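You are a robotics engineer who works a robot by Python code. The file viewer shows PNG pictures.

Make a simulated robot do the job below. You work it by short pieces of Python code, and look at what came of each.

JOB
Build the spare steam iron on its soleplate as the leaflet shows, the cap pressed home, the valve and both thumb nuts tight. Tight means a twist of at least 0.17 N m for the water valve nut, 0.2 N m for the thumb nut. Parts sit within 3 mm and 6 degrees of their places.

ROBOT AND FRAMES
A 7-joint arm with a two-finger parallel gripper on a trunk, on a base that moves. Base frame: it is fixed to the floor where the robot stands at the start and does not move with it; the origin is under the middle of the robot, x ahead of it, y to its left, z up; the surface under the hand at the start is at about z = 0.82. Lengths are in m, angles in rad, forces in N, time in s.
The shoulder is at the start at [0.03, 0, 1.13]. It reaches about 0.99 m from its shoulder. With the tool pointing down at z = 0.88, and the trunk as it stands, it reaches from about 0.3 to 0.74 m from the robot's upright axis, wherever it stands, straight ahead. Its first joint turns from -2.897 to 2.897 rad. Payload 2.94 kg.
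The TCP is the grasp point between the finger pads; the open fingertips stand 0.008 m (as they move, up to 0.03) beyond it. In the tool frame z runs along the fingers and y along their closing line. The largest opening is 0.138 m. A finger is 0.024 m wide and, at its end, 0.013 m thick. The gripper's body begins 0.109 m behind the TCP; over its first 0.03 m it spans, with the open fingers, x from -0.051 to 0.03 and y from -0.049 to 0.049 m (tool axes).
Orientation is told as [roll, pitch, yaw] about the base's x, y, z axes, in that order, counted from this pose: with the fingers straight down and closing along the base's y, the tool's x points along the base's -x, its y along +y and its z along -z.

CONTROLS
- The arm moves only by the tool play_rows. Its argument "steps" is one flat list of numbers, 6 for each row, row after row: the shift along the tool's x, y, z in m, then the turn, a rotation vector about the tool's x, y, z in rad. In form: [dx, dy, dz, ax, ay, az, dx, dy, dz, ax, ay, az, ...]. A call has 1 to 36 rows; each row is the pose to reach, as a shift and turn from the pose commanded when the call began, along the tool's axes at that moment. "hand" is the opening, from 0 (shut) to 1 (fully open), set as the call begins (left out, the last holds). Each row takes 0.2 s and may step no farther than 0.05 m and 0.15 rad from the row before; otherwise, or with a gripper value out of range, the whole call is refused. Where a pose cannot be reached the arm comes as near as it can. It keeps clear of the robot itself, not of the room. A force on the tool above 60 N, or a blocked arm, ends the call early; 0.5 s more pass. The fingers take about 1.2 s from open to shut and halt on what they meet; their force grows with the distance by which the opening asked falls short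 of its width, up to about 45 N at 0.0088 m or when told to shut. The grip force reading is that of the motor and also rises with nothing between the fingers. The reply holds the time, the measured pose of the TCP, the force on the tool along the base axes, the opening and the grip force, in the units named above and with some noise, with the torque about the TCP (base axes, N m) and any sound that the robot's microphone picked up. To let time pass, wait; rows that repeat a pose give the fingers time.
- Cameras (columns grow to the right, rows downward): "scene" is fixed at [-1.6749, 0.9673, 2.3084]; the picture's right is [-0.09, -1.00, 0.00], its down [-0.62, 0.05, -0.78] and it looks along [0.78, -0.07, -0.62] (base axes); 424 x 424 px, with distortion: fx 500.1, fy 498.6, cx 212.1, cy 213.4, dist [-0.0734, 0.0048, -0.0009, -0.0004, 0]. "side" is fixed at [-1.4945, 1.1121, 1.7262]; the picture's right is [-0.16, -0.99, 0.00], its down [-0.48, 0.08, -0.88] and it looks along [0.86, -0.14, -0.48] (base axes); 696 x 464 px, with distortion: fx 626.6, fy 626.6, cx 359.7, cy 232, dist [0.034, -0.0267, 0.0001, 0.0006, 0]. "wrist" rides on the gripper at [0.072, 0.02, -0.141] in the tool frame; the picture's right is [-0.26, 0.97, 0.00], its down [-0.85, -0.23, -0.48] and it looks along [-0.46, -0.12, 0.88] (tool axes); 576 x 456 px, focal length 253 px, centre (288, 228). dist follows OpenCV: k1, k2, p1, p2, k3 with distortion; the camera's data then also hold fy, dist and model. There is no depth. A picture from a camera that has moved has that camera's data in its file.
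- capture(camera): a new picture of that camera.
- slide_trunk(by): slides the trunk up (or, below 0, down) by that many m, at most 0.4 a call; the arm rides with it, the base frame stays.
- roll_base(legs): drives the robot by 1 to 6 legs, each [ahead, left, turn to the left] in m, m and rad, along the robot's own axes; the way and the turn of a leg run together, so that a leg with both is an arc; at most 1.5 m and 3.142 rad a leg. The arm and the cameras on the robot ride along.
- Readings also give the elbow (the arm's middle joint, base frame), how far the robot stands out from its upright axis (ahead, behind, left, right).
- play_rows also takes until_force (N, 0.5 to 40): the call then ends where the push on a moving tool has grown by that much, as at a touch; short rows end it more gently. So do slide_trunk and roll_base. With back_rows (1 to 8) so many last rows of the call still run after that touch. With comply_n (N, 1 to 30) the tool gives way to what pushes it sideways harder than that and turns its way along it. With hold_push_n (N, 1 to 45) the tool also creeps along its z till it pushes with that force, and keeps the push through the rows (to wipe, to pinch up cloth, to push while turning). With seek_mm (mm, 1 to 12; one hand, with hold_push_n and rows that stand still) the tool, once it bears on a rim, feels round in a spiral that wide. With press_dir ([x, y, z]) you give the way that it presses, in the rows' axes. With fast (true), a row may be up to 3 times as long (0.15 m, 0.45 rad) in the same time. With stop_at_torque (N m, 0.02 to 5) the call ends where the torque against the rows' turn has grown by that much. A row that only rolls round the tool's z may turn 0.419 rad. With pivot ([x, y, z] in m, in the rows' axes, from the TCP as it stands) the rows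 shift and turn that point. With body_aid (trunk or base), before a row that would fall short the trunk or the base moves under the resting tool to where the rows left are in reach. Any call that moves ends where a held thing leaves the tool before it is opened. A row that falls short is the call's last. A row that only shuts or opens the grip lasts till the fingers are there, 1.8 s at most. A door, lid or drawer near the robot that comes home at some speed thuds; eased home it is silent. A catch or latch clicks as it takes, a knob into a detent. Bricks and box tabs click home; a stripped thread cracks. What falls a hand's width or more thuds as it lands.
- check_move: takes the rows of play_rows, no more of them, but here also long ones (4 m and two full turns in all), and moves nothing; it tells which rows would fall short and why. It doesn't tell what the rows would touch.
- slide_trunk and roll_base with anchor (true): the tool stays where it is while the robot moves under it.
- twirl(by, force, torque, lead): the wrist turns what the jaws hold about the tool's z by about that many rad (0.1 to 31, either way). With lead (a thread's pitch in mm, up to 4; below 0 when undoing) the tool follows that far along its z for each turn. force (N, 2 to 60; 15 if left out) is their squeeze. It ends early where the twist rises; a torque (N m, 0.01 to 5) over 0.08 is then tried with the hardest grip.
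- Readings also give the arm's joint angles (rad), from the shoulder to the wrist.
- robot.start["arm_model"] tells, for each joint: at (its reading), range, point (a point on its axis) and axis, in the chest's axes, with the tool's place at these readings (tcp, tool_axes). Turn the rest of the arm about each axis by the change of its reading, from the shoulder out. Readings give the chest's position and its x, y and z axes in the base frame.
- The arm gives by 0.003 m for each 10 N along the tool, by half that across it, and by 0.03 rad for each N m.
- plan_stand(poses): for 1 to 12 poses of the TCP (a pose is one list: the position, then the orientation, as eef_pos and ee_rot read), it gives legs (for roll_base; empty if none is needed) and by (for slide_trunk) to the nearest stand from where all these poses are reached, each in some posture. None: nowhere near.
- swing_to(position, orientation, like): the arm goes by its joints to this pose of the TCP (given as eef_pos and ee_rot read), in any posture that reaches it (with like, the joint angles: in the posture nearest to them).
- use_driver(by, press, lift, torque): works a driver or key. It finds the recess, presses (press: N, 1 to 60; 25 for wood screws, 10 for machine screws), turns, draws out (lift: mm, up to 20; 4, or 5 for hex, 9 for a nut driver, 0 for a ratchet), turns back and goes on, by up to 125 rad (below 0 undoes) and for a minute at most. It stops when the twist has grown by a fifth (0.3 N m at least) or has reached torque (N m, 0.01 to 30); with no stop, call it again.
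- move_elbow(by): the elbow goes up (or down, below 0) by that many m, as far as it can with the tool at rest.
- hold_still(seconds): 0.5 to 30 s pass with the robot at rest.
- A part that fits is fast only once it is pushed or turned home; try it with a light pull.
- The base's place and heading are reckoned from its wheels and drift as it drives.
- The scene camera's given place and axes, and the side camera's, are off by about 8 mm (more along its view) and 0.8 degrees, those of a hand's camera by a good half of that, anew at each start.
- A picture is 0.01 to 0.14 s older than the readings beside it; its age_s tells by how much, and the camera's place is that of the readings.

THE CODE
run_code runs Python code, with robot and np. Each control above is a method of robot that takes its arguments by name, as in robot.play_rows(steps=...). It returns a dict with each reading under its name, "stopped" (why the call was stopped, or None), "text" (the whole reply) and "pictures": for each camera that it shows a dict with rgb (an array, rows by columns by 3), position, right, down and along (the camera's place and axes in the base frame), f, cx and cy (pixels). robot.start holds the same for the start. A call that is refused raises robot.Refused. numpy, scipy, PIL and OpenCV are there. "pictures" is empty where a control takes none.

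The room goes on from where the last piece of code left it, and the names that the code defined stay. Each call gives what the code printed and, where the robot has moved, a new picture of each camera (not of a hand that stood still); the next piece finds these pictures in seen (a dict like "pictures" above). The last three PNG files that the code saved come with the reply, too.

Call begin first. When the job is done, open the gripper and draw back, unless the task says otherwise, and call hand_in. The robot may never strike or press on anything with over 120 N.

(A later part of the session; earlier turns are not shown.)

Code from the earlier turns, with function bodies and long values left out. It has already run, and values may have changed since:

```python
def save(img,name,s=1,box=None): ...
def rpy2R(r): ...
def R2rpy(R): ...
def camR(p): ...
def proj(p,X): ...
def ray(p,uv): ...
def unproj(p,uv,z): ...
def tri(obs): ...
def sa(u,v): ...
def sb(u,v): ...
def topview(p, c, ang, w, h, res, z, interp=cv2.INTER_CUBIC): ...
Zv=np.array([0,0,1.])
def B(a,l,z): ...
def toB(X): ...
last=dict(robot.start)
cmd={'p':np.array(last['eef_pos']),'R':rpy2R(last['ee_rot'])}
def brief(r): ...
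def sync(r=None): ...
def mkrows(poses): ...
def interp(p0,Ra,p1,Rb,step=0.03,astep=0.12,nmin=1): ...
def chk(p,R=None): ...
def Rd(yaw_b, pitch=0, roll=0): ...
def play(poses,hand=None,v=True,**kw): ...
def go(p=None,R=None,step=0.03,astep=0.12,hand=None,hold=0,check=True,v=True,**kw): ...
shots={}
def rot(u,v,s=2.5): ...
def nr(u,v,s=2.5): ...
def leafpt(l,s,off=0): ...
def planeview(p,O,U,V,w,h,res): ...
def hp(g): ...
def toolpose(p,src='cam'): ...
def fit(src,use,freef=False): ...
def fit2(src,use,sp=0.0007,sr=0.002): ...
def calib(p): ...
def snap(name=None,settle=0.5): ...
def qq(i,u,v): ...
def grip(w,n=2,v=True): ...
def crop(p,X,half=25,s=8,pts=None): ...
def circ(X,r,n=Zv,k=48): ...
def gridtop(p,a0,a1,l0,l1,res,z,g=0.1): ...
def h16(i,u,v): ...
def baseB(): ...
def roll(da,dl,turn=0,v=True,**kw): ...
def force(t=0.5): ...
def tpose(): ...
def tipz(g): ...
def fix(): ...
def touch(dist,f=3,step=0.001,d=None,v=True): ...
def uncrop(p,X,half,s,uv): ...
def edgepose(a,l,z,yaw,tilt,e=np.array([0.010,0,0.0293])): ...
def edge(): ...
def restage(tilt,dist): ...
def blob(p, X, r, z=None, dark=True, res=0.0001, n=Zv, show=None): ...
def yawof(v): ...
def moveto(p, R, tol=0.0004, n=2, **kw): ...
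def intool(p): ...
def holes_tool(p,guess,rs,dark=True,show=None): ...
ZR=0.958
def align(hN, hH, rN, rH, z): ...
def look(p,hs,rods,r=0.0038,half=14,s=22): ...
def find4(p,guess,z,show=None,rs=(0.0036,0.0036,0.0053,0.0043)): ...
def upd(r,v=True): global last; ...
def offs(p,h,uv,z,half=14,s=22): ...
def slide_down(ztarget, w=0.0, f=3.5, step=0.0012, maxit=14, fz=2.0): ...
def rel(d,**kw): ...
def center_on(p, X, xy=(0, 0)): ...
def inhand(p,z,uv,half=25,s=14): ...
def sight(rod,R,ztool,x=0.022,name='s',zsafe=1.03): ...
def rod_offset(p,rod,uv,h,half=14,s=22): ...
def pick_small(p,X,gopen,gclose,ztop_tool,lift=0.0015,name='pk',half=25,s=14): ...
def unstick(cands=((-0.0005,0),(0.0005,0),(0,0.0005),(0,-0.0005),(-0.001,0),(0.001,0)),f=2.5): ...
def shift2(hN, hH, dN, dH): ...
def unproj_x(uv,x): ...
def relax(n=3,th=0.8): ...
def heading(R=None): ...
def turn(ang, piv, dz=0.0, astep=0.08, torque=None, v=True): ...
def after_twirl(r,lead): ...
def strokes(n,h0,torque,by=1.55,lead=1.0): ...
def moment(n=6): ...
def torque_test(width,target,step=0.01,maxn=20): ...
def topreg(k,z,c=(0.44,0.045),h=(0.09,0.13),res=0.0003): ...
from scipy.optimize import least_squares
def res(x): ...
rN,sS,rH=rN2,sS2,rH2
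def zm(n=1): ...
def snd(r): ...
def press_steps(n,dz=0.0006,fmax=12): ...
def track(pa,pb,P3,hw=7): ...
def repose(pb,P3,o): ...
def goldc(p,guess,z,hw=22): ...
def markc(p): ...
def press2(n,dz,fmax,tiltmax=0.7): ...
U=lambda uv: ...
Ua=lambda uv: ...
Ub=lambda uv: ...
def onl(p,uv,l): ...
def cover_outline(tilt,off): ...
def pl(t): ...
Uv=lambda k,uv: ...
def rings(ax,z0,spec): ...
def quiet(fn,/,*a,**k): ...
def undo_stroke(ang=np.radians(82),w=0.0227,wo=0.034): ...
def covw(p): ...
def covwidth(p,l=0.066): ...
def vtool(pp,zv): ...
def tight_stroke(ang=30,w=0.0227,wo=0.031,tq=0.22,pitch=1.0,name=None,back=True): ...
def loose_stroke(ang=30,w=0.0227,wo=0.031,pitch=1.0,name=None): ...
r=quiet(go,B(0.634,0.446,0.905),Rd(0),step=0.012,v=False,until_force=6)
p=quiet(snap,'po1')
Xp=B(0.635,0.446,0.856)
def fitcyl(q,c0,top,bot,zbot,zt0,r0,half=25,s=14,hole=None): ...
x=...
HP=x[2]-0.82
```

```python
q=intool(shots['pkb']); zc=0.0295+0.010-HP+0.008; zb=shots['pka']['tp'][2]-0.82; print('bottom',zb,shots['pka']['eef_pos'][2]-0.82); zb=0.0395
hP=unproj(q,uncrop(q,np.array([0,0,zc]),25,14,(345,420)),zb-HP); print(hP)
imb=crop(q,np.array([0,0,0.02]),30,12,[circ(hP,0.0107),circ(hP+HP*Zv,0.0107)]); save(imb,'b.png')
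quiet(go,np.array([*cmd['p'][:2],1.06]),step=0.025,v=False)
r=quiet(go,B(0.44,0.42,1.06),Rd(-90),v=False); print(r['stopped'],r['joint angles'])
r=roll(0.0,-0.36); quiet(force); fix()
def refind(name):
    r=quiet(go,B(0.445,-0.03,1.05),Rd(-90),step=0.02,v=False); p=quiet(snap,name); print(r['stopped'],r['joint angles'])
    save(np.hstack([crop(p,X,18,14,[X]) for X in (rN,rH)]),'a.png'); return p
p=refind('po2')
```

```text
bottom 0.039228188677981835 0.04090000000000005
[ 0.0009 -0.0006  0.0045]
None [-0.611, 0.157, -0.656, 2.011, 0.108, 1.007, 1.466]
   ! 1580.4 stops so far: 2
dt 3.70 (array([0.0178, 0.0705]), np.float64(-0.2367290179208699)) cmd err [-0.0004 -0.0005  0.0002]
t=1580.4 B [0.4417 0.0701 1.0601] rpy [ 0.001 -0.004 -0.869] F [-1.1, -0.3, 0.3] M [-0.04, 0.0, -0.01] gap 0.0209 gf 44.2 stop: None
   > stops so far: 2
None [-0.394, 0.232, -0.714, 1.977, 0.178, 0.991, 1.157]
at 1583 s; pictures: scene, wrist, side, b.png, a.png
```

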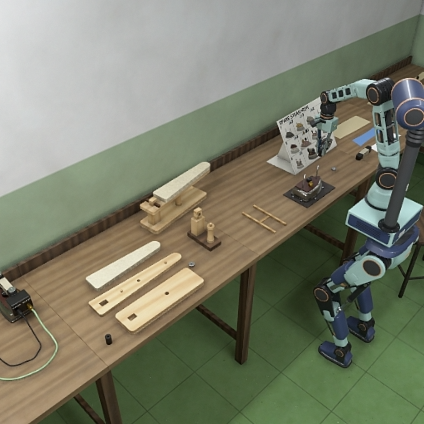

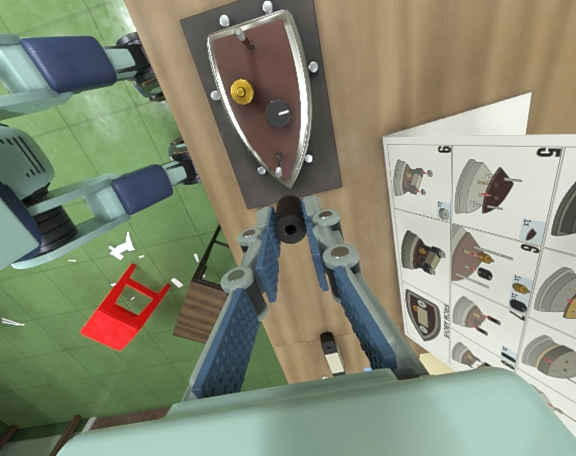

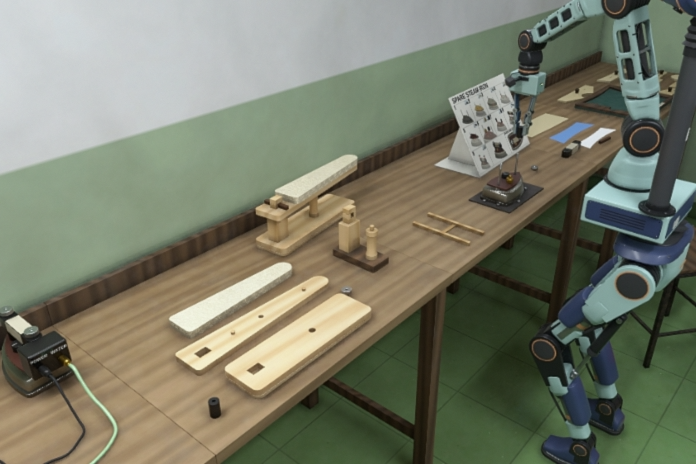

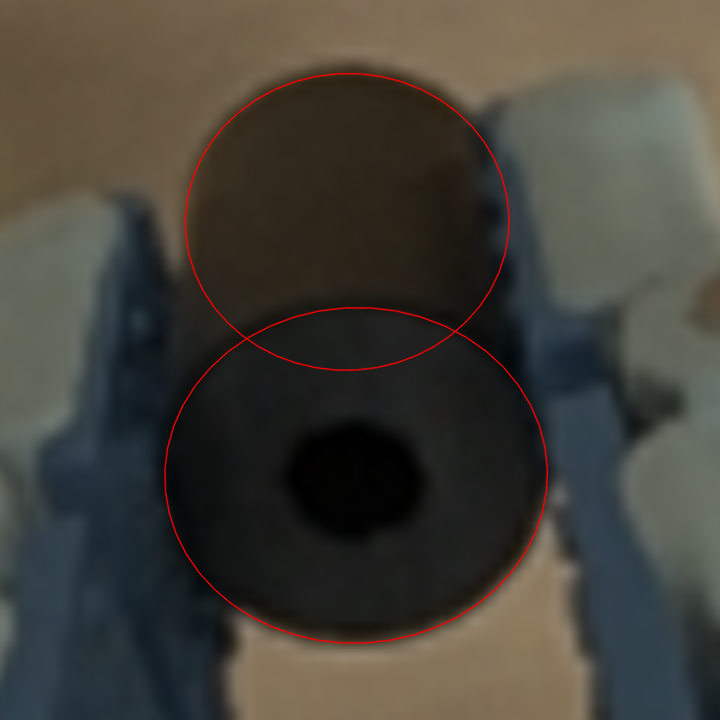

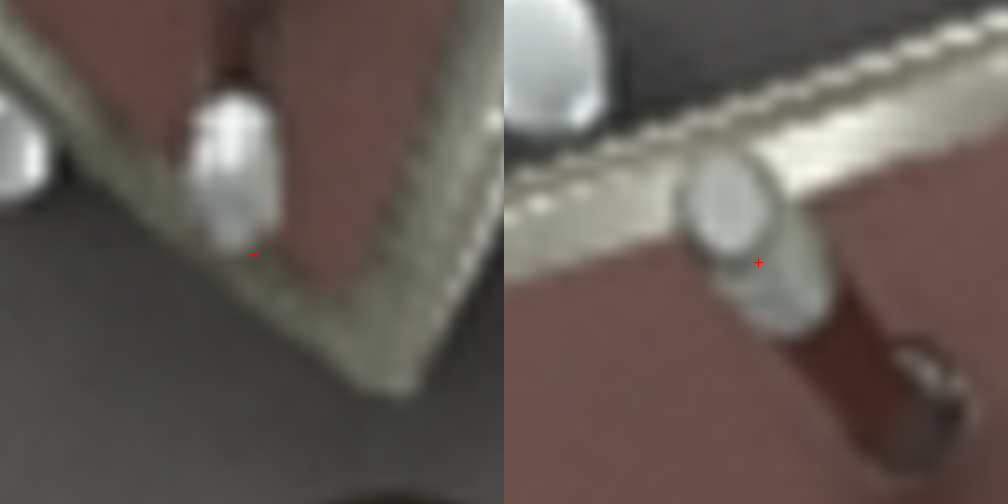

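```python
def setrods(p,uN,uH):
    global rN,rH
    a=unproj(p,uncrop(p,rN,18,14,uN),ZR); b=unproj(p,uncrop(p,rH,18,14,(uH[0]-504,uH[1])),ZR); print(toB(a),toB(b),np.linalg.norm(a-b)); rN,rH=a,b
setrods(p,(232,222),(727,205))
p=quiet(sight,rN,Rd(-90),0.0395+0.004,x=0.020,name='po3')
```

```text
[ 0.4389 -0.0158  0.958 ] [0.44   0.0965 0.958 ] 0.1122891582356462
at 1585 s; pictures: scene, wrist, side, a.png
```

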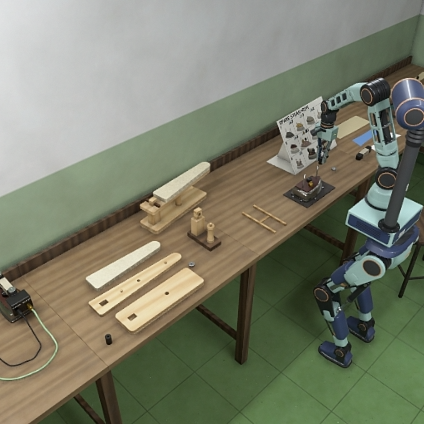

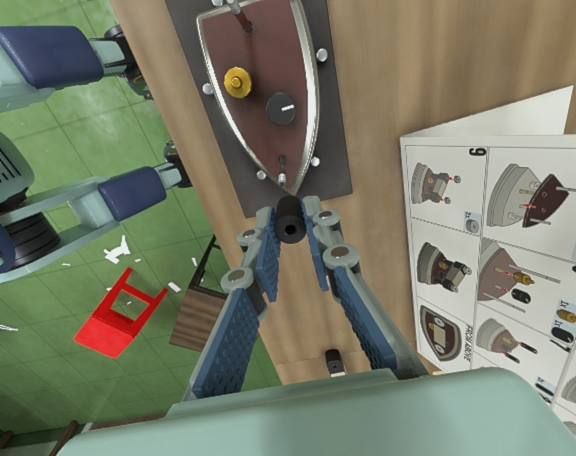

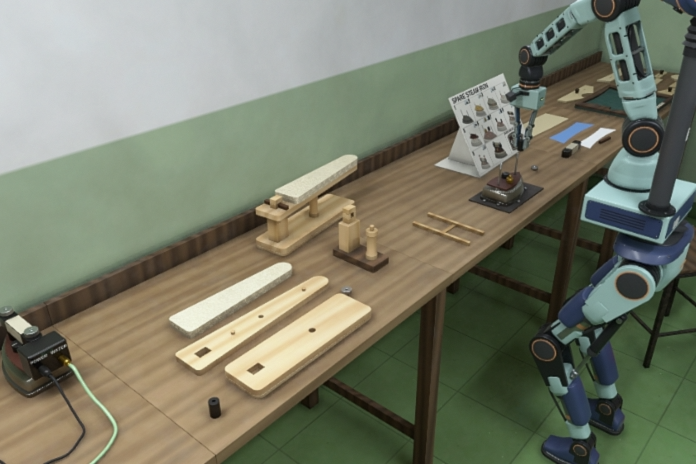

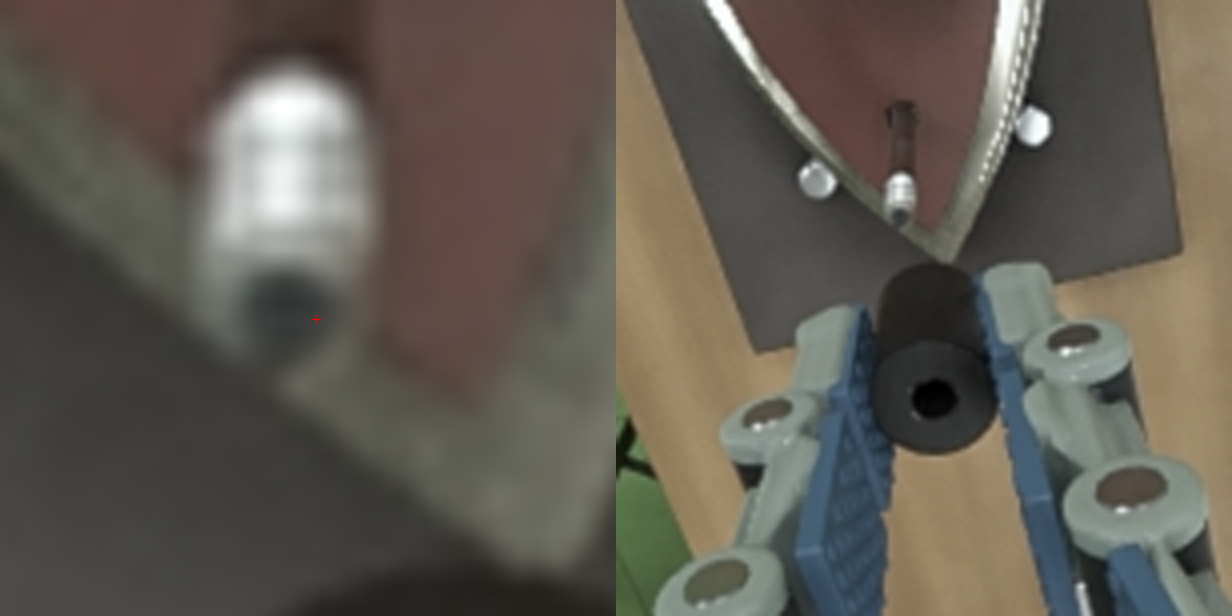

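```python
d=rod_offset(p,rN,(290,315),hP+np.array([0.0002,0,0])); quiet(rel,d,step=0.006)
r=touch(0.016,f=3,step=0.0008); print(quiet(zm))
if not r['stopped']: print(quiet(slide_down,0.9195,step=0.0014)); print(quiet(zm,2))
```

```text
rod in tool [ 0.0208 -0.0014  0.0429] world [ 0.4381 -0.0154  0.958 ]
   ! 1590.7 stops so far: 2
no touch, at [ 0.4374 -0.0171  0.9857] F [-0.3, 0.9, 0.4] M [0.0, -0.03, -0.03] gap 0.0209 []
(np.float64(0.9856368681466513), array([ 0.06,  0.1 , -0.32]), array([-0.01,  0.02, -0.02]))
bears
(np.float64(0.9801932730947837), array([0.005, 0.405, 2.575]), array([ 0.035, -0.01 ,  0.   ]))
at 1596 s; pictures: scene, wrist, side
```

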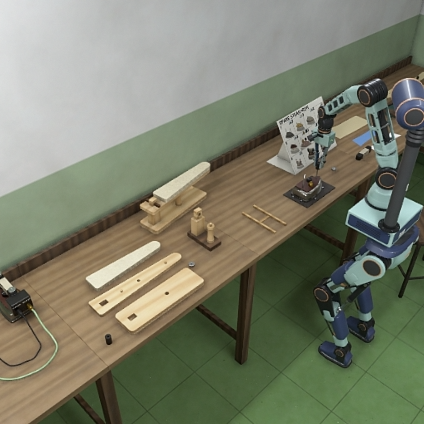

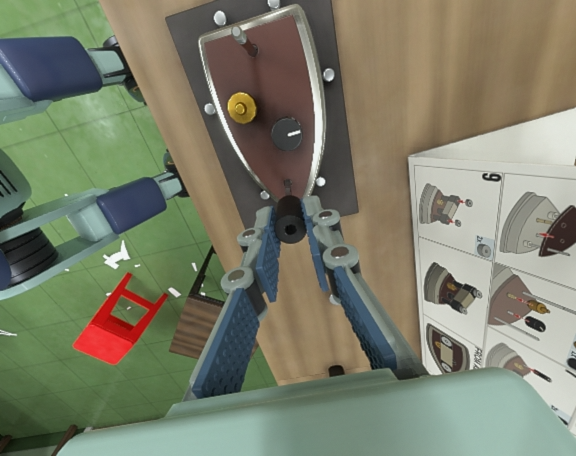

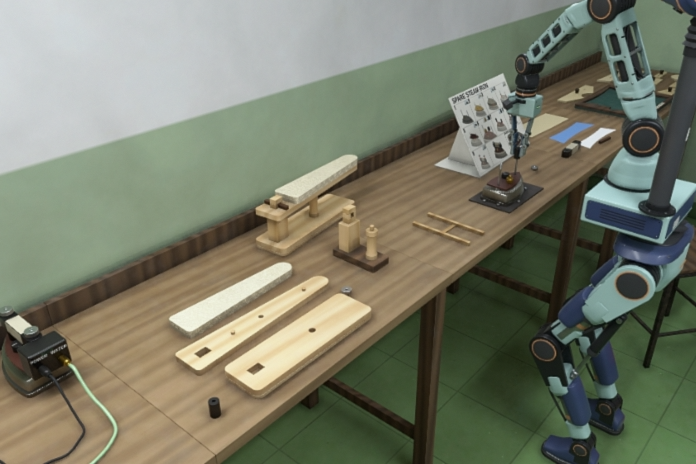

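```python
unstick(); print(quiet(zm))
```

```text
   ! 1596.8 stops so far: 2
   ! 1597.3 stops so far: 2
   ! 1598.9 stops so far: 2
TOUCH stopped in row 5: the force on the tool  at [ 0.439  -0.0181  0.98  ] F [0.6, -0.3, -0.1] M [-0.04, -0.01, -0.03] gap 0.0209 []
   ! 1599.3 stops so far: 2
   ! 1599.8 stops so far: 2
   ! 1602.4 stops so far: 2
no touch, at [ 0.4383 -0.0159  0.9764] F [0.5, -0.4, -0.3] M [-0.04, -0.04, -0.05] gap 0.0209 []
(np.float64(0.9765714313573822), array([ 0.47, -1.16,  0.17]), array([-0.05, -0.05,  0.01]))
at 1603 s; pictures: scene, wrist, side
```

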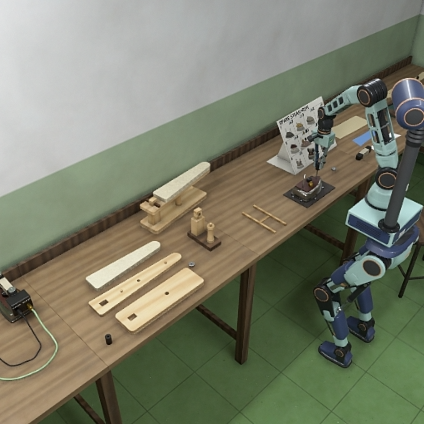

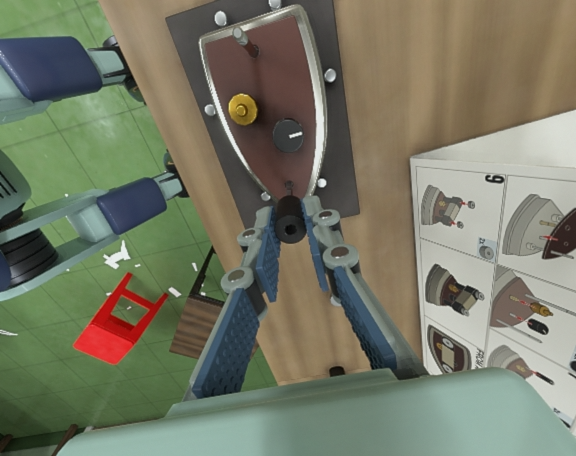

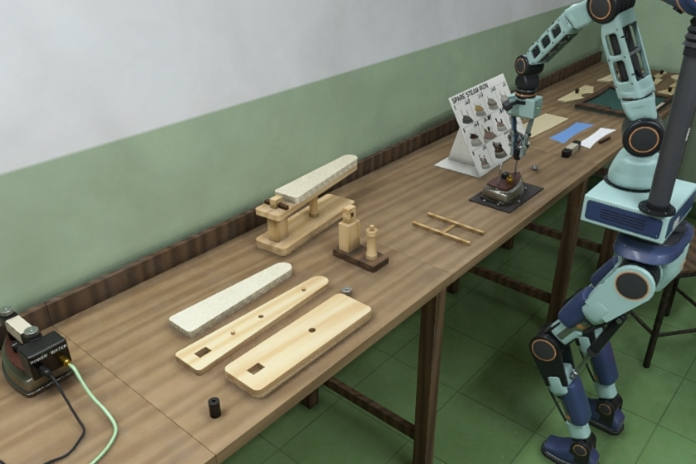

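```python
print(quiet(slide_down,0.9185,step=0.0014)); z,F,M=quiet(zm,2); print(z,F,M)
if z<0.924:
    quiet(grip,0.031,n=2); p=quiet(snap,'po4'); quiet(rel,0.03*Zv,step=0.006); quiet(go,np.array([*cmd['p'][:2],1.06]),step=0.015,v=False)
```

```text
bears
0.9210477599287337 [-0.19  -0.175  5.025] [0.02 0.09 0.01]
at 1625 s; pictures: scene, wrist, side
```

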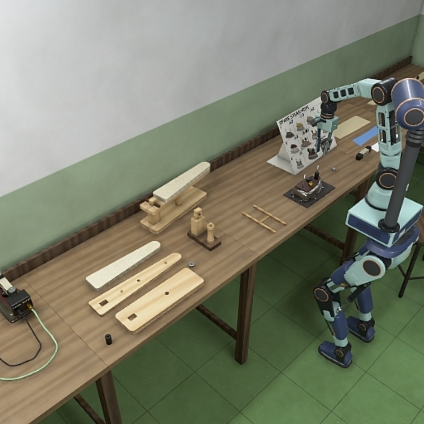

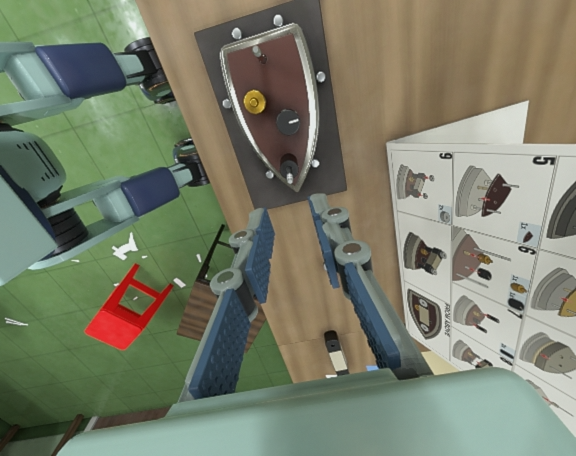

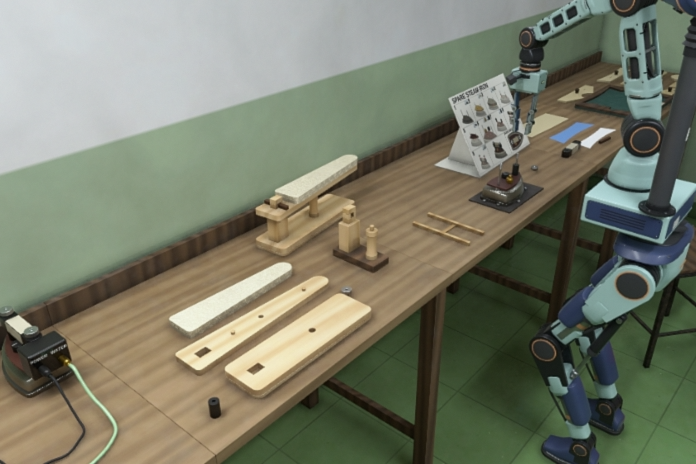

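```python
r=quiet(go,B(0.45,0.12,1.07),Rd(0),v=False); print(r['stopped'],r['joint angles'],r['elbow'])
r=roll(-0.05,0.0); r=roll(0.0,1.10); quiet(force); fix()
r=quiet(go,B(0.385,1.29,1.03),Rd(0),v=False); print(r['stopped'],r['joint angles'],r['elbow'])
p=quiet(snap,'pq0'); save(gridtop(p,0.30,0.50,1.15,1.42,0.0005,0.855,0.05),'a.png')
```

```text
None [-0.48, 0.152, -0.377, 1.962, 0.059, 1.035, 0.07] [0.0349, 0.1563, 1.4885]
   ! 1629.0 stops so far: 2
dt 1.10 (array([-0.0314,  0.0697]), np.float64(-0.6377994745124401)) cmd err [0.002  0.0011 0.0021]
t=1629.0 B [0.3986 0.12   1.0683] rpy [-0.002 -0.004  0.694] F [0.0, 0.7, 0.2] M [0.03, -0.01, -0.04] gap 0.0311 gf 0.0 stop: None
   > stops so far: 2
   ! 1638.8 stops so far: 2
dt 9.80 (array([-0.0157,  1.1639]), np.float64(-2.81503909600957)) cmd err [ 0.0022 -0.0001 -0.0003]
t=1638.8 B [0.4167 1.1966 1.0689] rpy [-0.003 -0.003  0.651] F [0.0, -0.2, 0.8] M [0.0, 0.0, -0.01] gap 0.0311 gf 0.4 stop: None
   > stops so far: 2
None [-0.627, 0.175, -0.26, 2.056, 0.051, 0.922, 0.288] [-0.6998, 0.9873, 1.4847]
at 1641 s; pictures: scene, wrist, side, a.png
```

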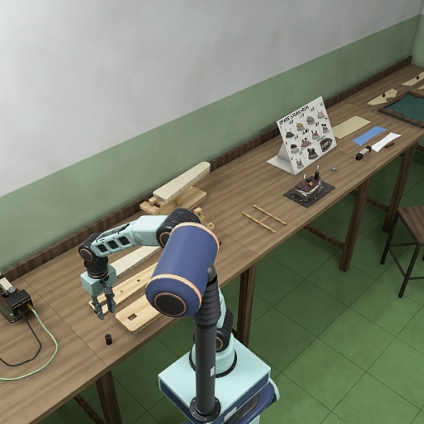

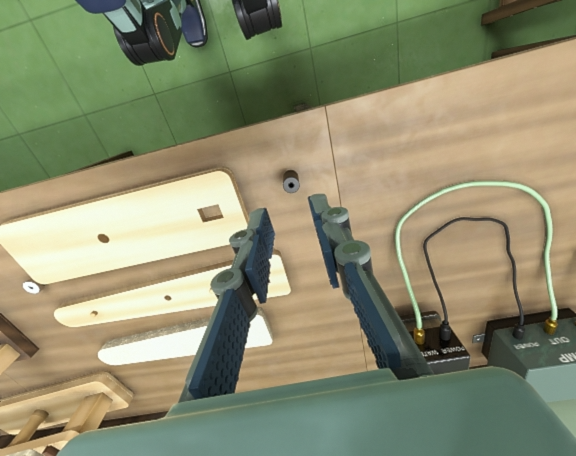

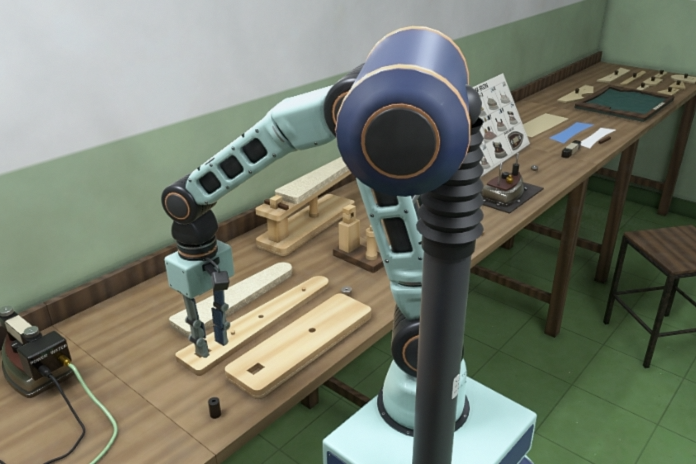

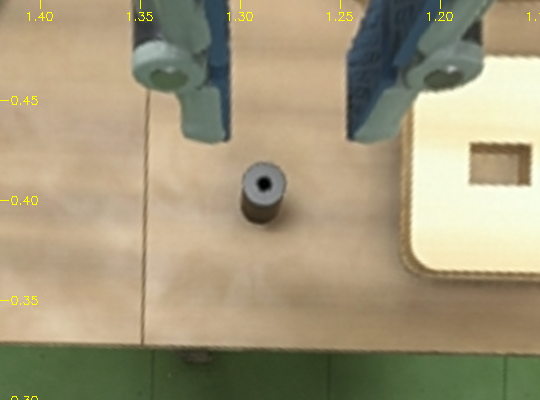

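```python
quiet(grip,0.036,n=2); Xp=B(0.408,1.288,0.855)
r=quiet(go,B(0.408,1.288,1.0),Rd(0),v=False); r=quiet(go,B(0.408,1.288,0.905),Rd(0),step=0.012,v=False,until_force=6); print(r['stopped'],r['joint angles'])
p=quiet(snap,'pq1'); save(crop(p,Xp-0.012*Zv,25,14,[Xp]),'a.png')
```

```text
None [-0.539, 0.464, -0.209, 2.086, 0.161, 0.609, 0.168]
at 1648 s; pictures: scene, wrist, side, a.png
```

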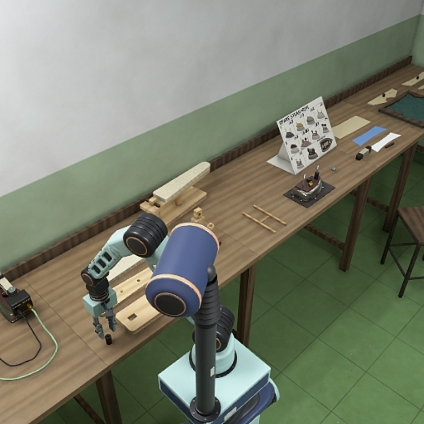

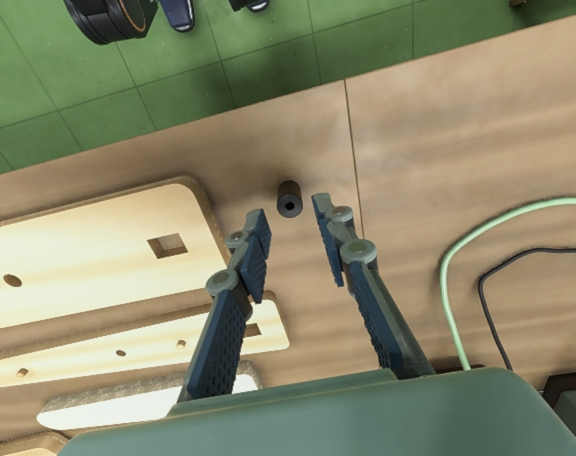

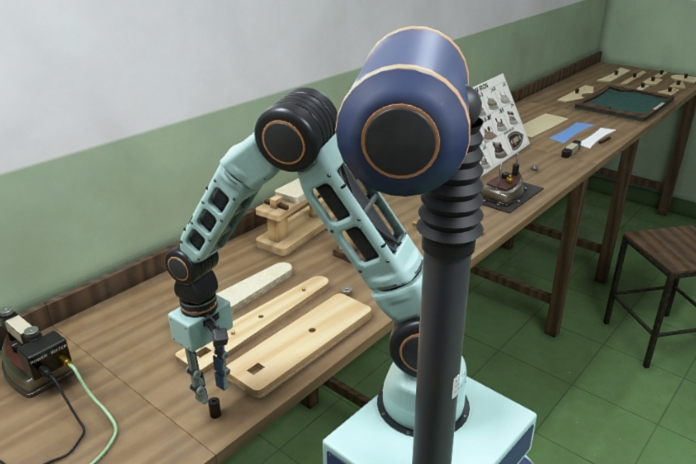

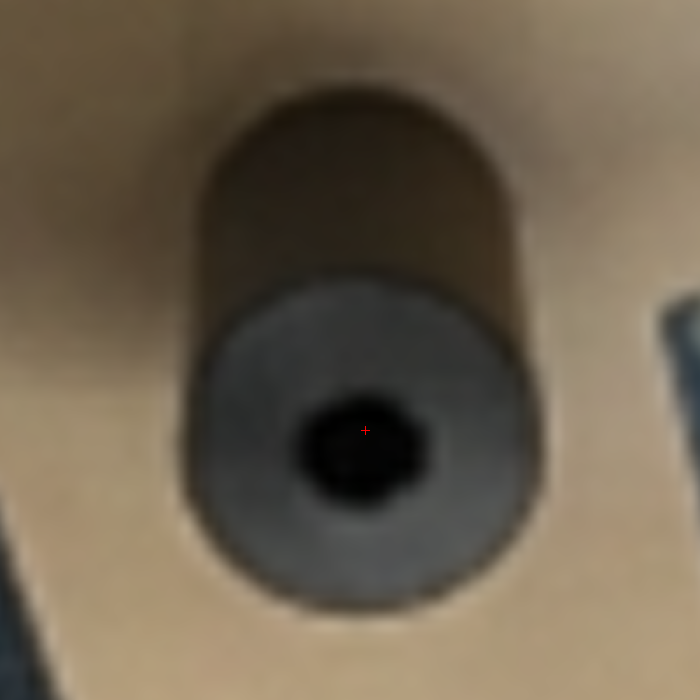

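```python
x=fitcyl(p,Xp-0.012*Zv,[(180,450),(545,450),(362,616),(235,570),(490,572)],[(358,85),(238,140),(478,145)],0.82,0.856,0.011,hole=(362,450))
X=unproj(p,uncrop(p,Xp-0.012*Zv,25,14,(362,450)),0.855)
quiet(pick_small,p,X,0.034,0.009,0.0045,lift=0.010); print(last['finger_gap'],last['grip_force'],shots['pka']['tp'][2]-0.82,shots['pka']['eef_pos'][2]-0.82)
```

```text
[-0.5144  1.2492  0.8559  0.0109] 0.21
0.0219 44.7 0.03939526417460637 0.03860000000000008
at 1657 s; pictures: scene, wrist, side, a.png
```

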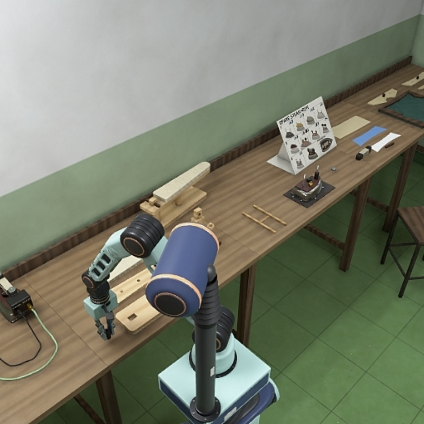

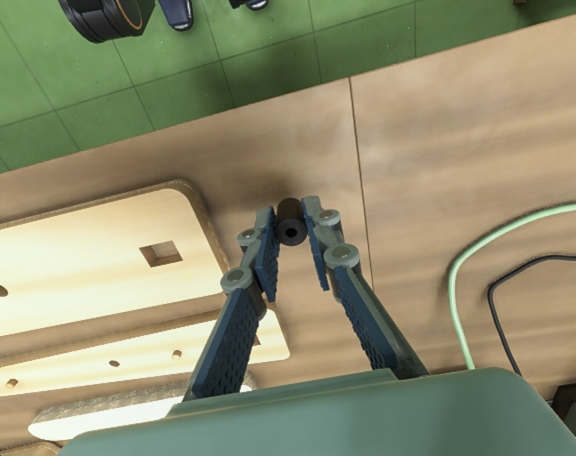

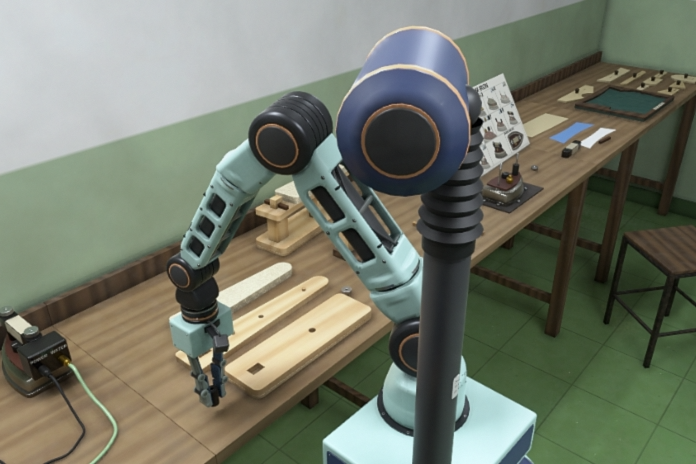

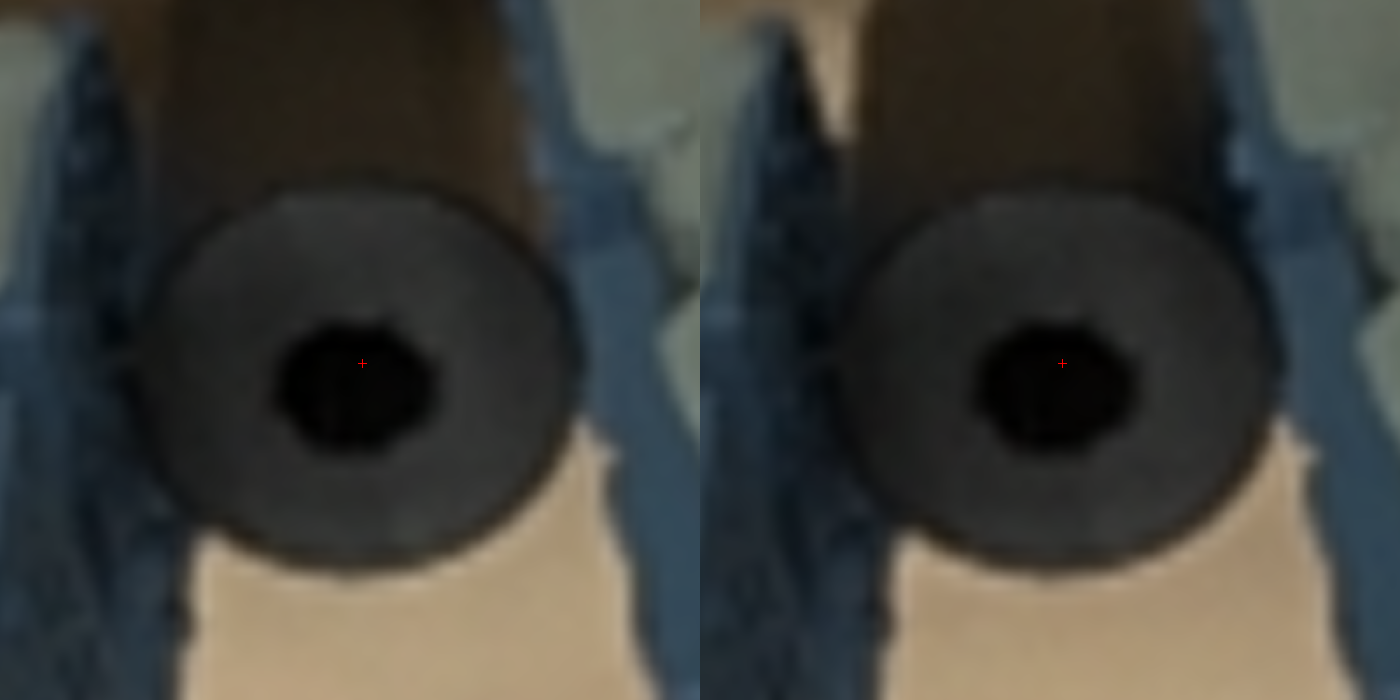

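```python
q=intool(shots['pkb']); hP=unproj(q,uncrop(q,np.array([0,0,0.0045]),25,14,(356,386)),0.004); print(hP)
save(crop(q,np.array([0,0,0.02]),30,12,[circ(hP,0.0107),circ(hP+0.0355*Zv,0.0107)]),'b.png')
quiet(go,np.array([*cmd['p'][:2],1.07]),step=0.025,v=False)
r=quiet(go,B(0.41,1.17,1.07),Rd(-90),v=False); print(r['stopped'],r['joint angles'])
r=roll(-0.015,-1.09); b=baseB(); r=roll(0.015-b[0][0],0.07-b[0][1],-b[1]); quiet(force); fix()
p=refind('pq2'); save(np.hstack([crop(p,X,30,8,[X]) for X in (rN,rH)]),'a.png')
```

```text
[-0.0009 -0.0005  0.004 ]
None [-0.496, 0.134, -0.463, 1.979, 0.07, 1.045, 1.524]
   ! 1672.3 stops so far: 2
dt 9.70 (array([-0.0413,  0.0793]), np.float64(-3.7890673477319705)) cmd err [ 0.001  -0.001   0.0006]
t=1672.3 B [0.3844 0.0803 1.0712] rpy [-0.002  0.    -0.885] F [1.1, -0.1, 0.0] M [-0.02, 0.01, -0.02] gap 0.0219 gf 45.3 stop: None
   > stops so far: 2
   ! 1673.5 stops so far: 2
dt 1.20 (array([0.0158, 0.073 ]), np.float64(-0.4659121359731994)) cmd err [0.0001 0.0012 0.0004]
t=1673.5 B [0.4399 0.0991 1.0704] rpy [-0.001 -0.001 -0.823] F [0.0, 0.1, 0.1] M [-0.01, -0.04, 0.01] gap 0.0219 gf 45.0 stop: None
   > stops so far: 2
None [-0.253, 0.22, -0.565, 1.965, 0.141, 0.99, 1.189]
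at 1676 s; pictures: scene, wrist, side, b.png, a.png
```

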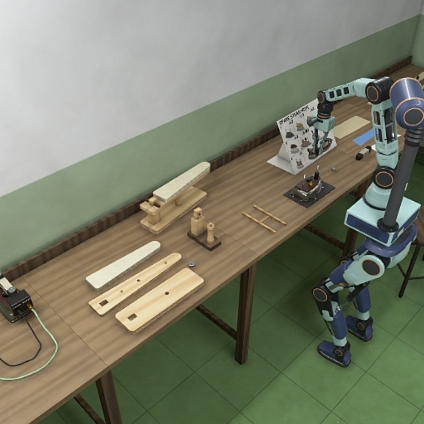

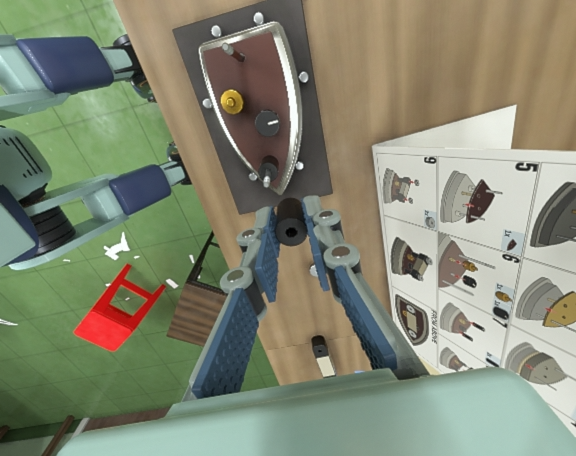

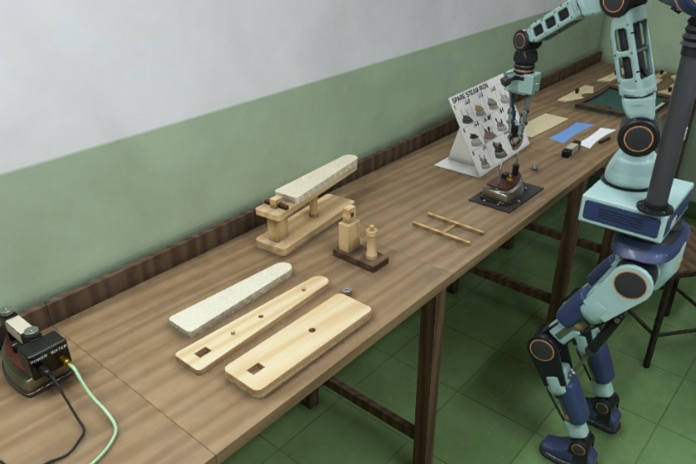

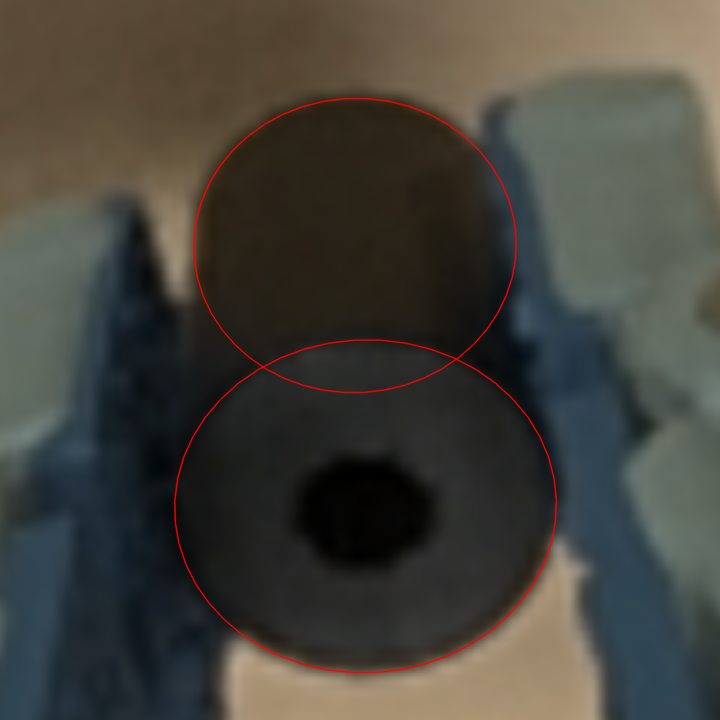

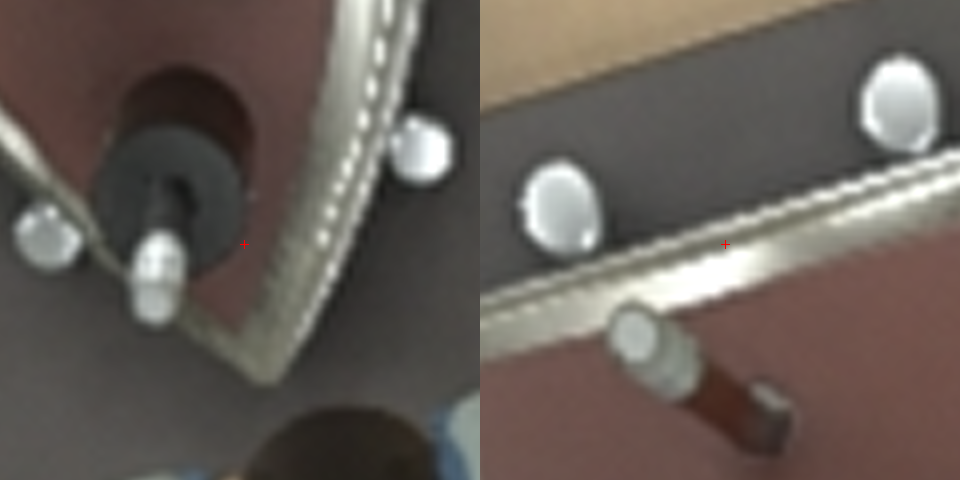

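```python
a=unproj(p,uncrop(p,rN,30,8,(153,307)),ZR); b=unproj(p,uncrop(p,rH,30,8,(154,335)),ZR); print(toB(a),toB(b),np.linalg.norm(a-b)); rN,rH=a,b
p=quiet(sight,rH,Rd(-90),0.0395+0.004,x=0.019,name='pq3')
```

```text
[ 0.4261 -0.0204  0.958 ] [0.4293 0.0922 0.958 ] 0.11260102905837507
at 1679 s; pictures: scene, wrist, side, a.png
```

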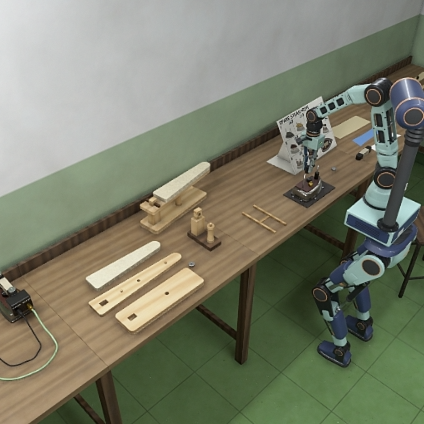

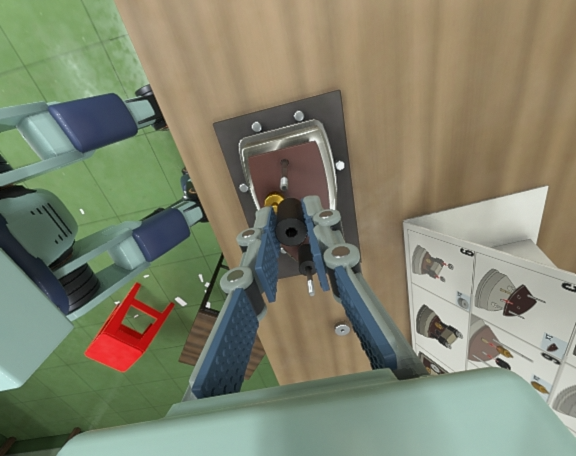

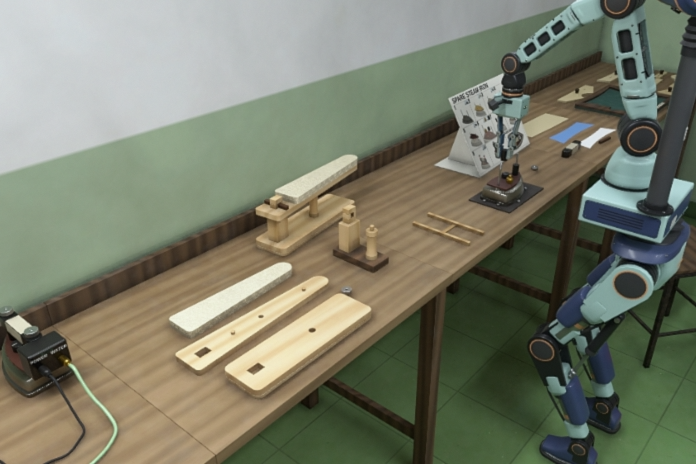

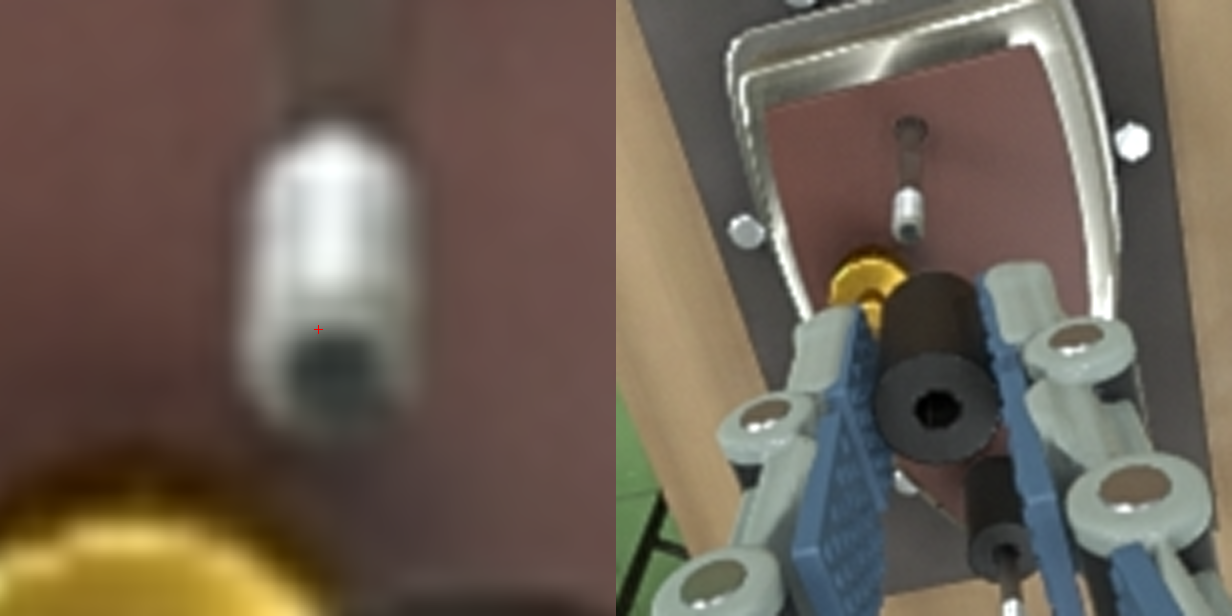

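```python
d=rod_offset(p,rH,(332,375),hP); quiet(rel,d+cmd['R']@np.array([0.0004,0,0]),step=0.006)
r=touch(0.016,f=3,step=0.0008); print(quiet(zm))
if not r['stopped']:
    print(quiet(slide_down,0.9185,step=0.0014)); z,F,M=quiet(zm,2); print(z,F)
    if 0.976<z<0.984:
        print(quiet(unstick,((0.0006,0),(-0.0006,0),(0,0.0007),(0,-0.0007),(0.0012,0),(-0.0012,0)))); print(quiet(slide_down,0.9185,step=0.0014)); z,F,M=quiet(zm,2); print(z,F)
```

```text
rod in tool [ 0.0174 -0.0008  0.0432] world [0.4293 0.0904 0.958 ]
   ! 1682.2 stops so far: 2
TOUCH stopped in row 6: the force on the tool  at [0.4285 0.0925 0.9969] F [-0.4, -0.4, -0.5] M [-0.01, 0.02, -0.01] gap 0.0219 []
(np.float64(0.9967653019883974), array([ 0.38, -0.61,  0.17]), array([-0.05,  0.03,  0.  ]))
at 1683 s; pictures: scene, wrist, side
```

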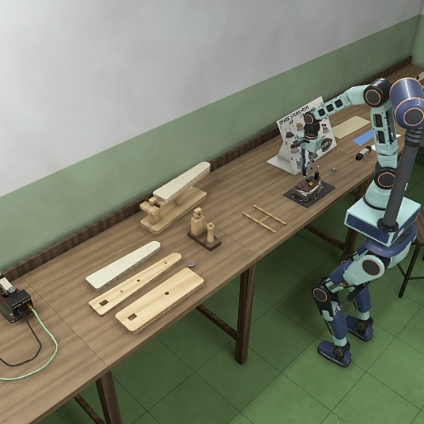

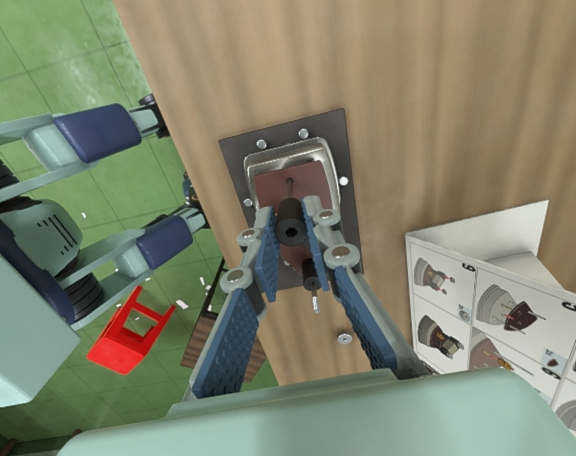

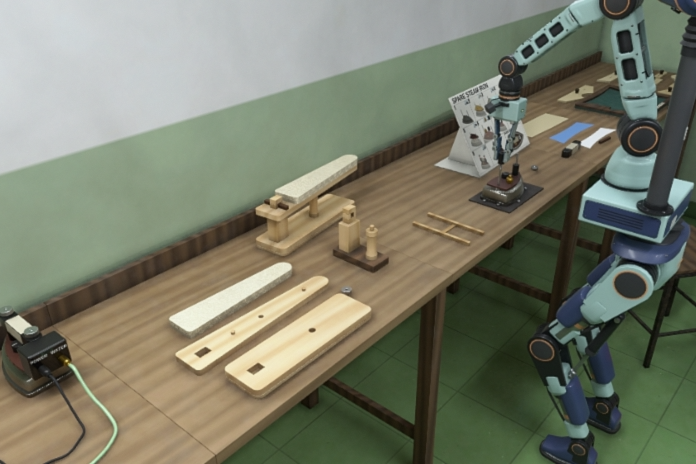

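```python
ok=unstick(((-0.0008,0.0006),(-0.0014,0),(0,0.0012),(0.0008,0),(0,-0.001)),f=3); print(ok)
if ok:
    print(quiet(slide_down,0.9185,step=0.0014)); z,F,M=quiet(zm,2); print(z,F)
    if 0.976<z<0.984:
        print(quiet(unstick,((0.0006,0),(-0.0006,0),(0,0.0007),(0,-0.0007),(0.0012,0),(-0.0012,0)))); print(quiet(slide_down,0.9185,step=0.0014)); z,F,M=quiet(zm,2); print(z,F)
```

```text
! 1683.2 stops so far: 2
   ! 1683.7 stops so far: 2
   ! 1686.2 stops so far: 2
no touch, at [0.4297 0.0914 0.9939] F [-0.8, -0.1, -0.5] M [0.02, -0.02, 0.02] gap 0.0219 []
True
bears
0.9197934943852991 [-0.235 -0.185  2.63 ]
at 1708 s; pictures: scene, wrist, side
```

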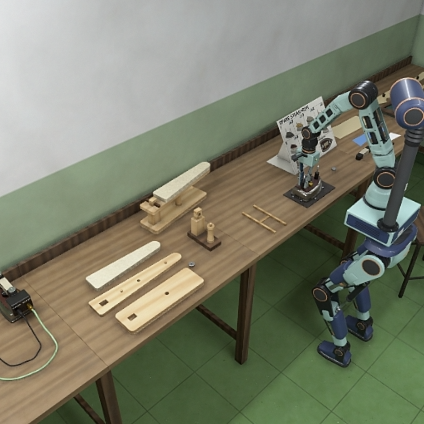

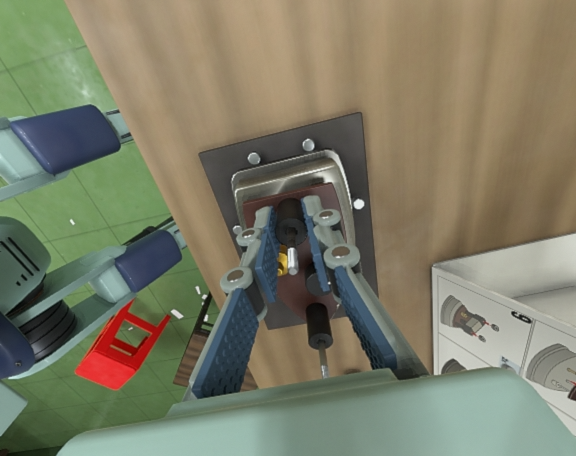

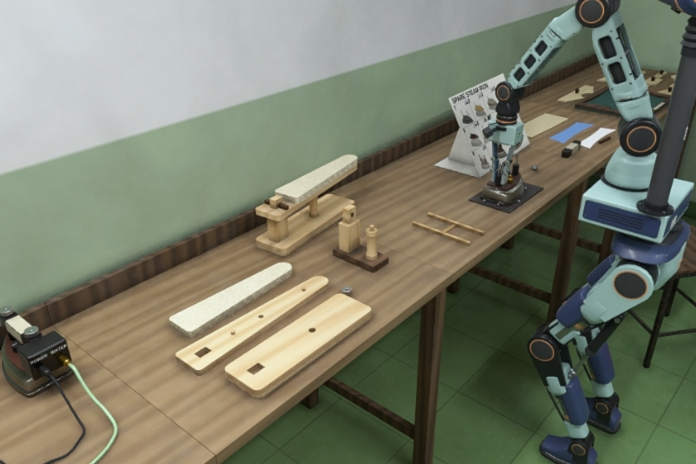

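```python
quiet(grip,0.031,n=2); quiet(rel,0.03*Zv,step=0.006); quiet(go,np.array([*cmd['p'][:2],1.06]),step=0.015,v=False); p=quiet(snap,'after_posts')
r=quiet(go,B(0.43,0.07,1.06),Rd(0),v=False); quiet(grip,0.06,n=1)
r=roll(0.0,-0.17); quiet(force); fix()
r=quiet(go,B(0.44,-0.42,1.04),Rd(0),v=False); print(r['stopped'],r['joint angles'])
p=quiet(snap,'h0'); save(gridtop(p,0.33,0.56,-0.62,-0.32,0.0004,0.845,0.05),'a.png')
```

```text
! 1719.0 stops so far: 2
dt 2.30 (array([ 0.0176, -0.0904]), np.float64(0.049749879644541965)) cmd err [-0.     -0.0001  0.0027]
t=1719.0 B [ 0.4317 -0.0926  1.0585] rpy [ 0.003 -0.003  0.7  ] F [0.2, 1.0, 0.6] M [-0.01, 0.02, -0.01] gap 0.06 gf 0.2 stop: None
   > stops so far: 2
None [0.339, 0.487, -0.49, 1.606, 0.257, 1.114, -0.897]
at 1723 s; pictures: scene, wrist, side, a.png
```

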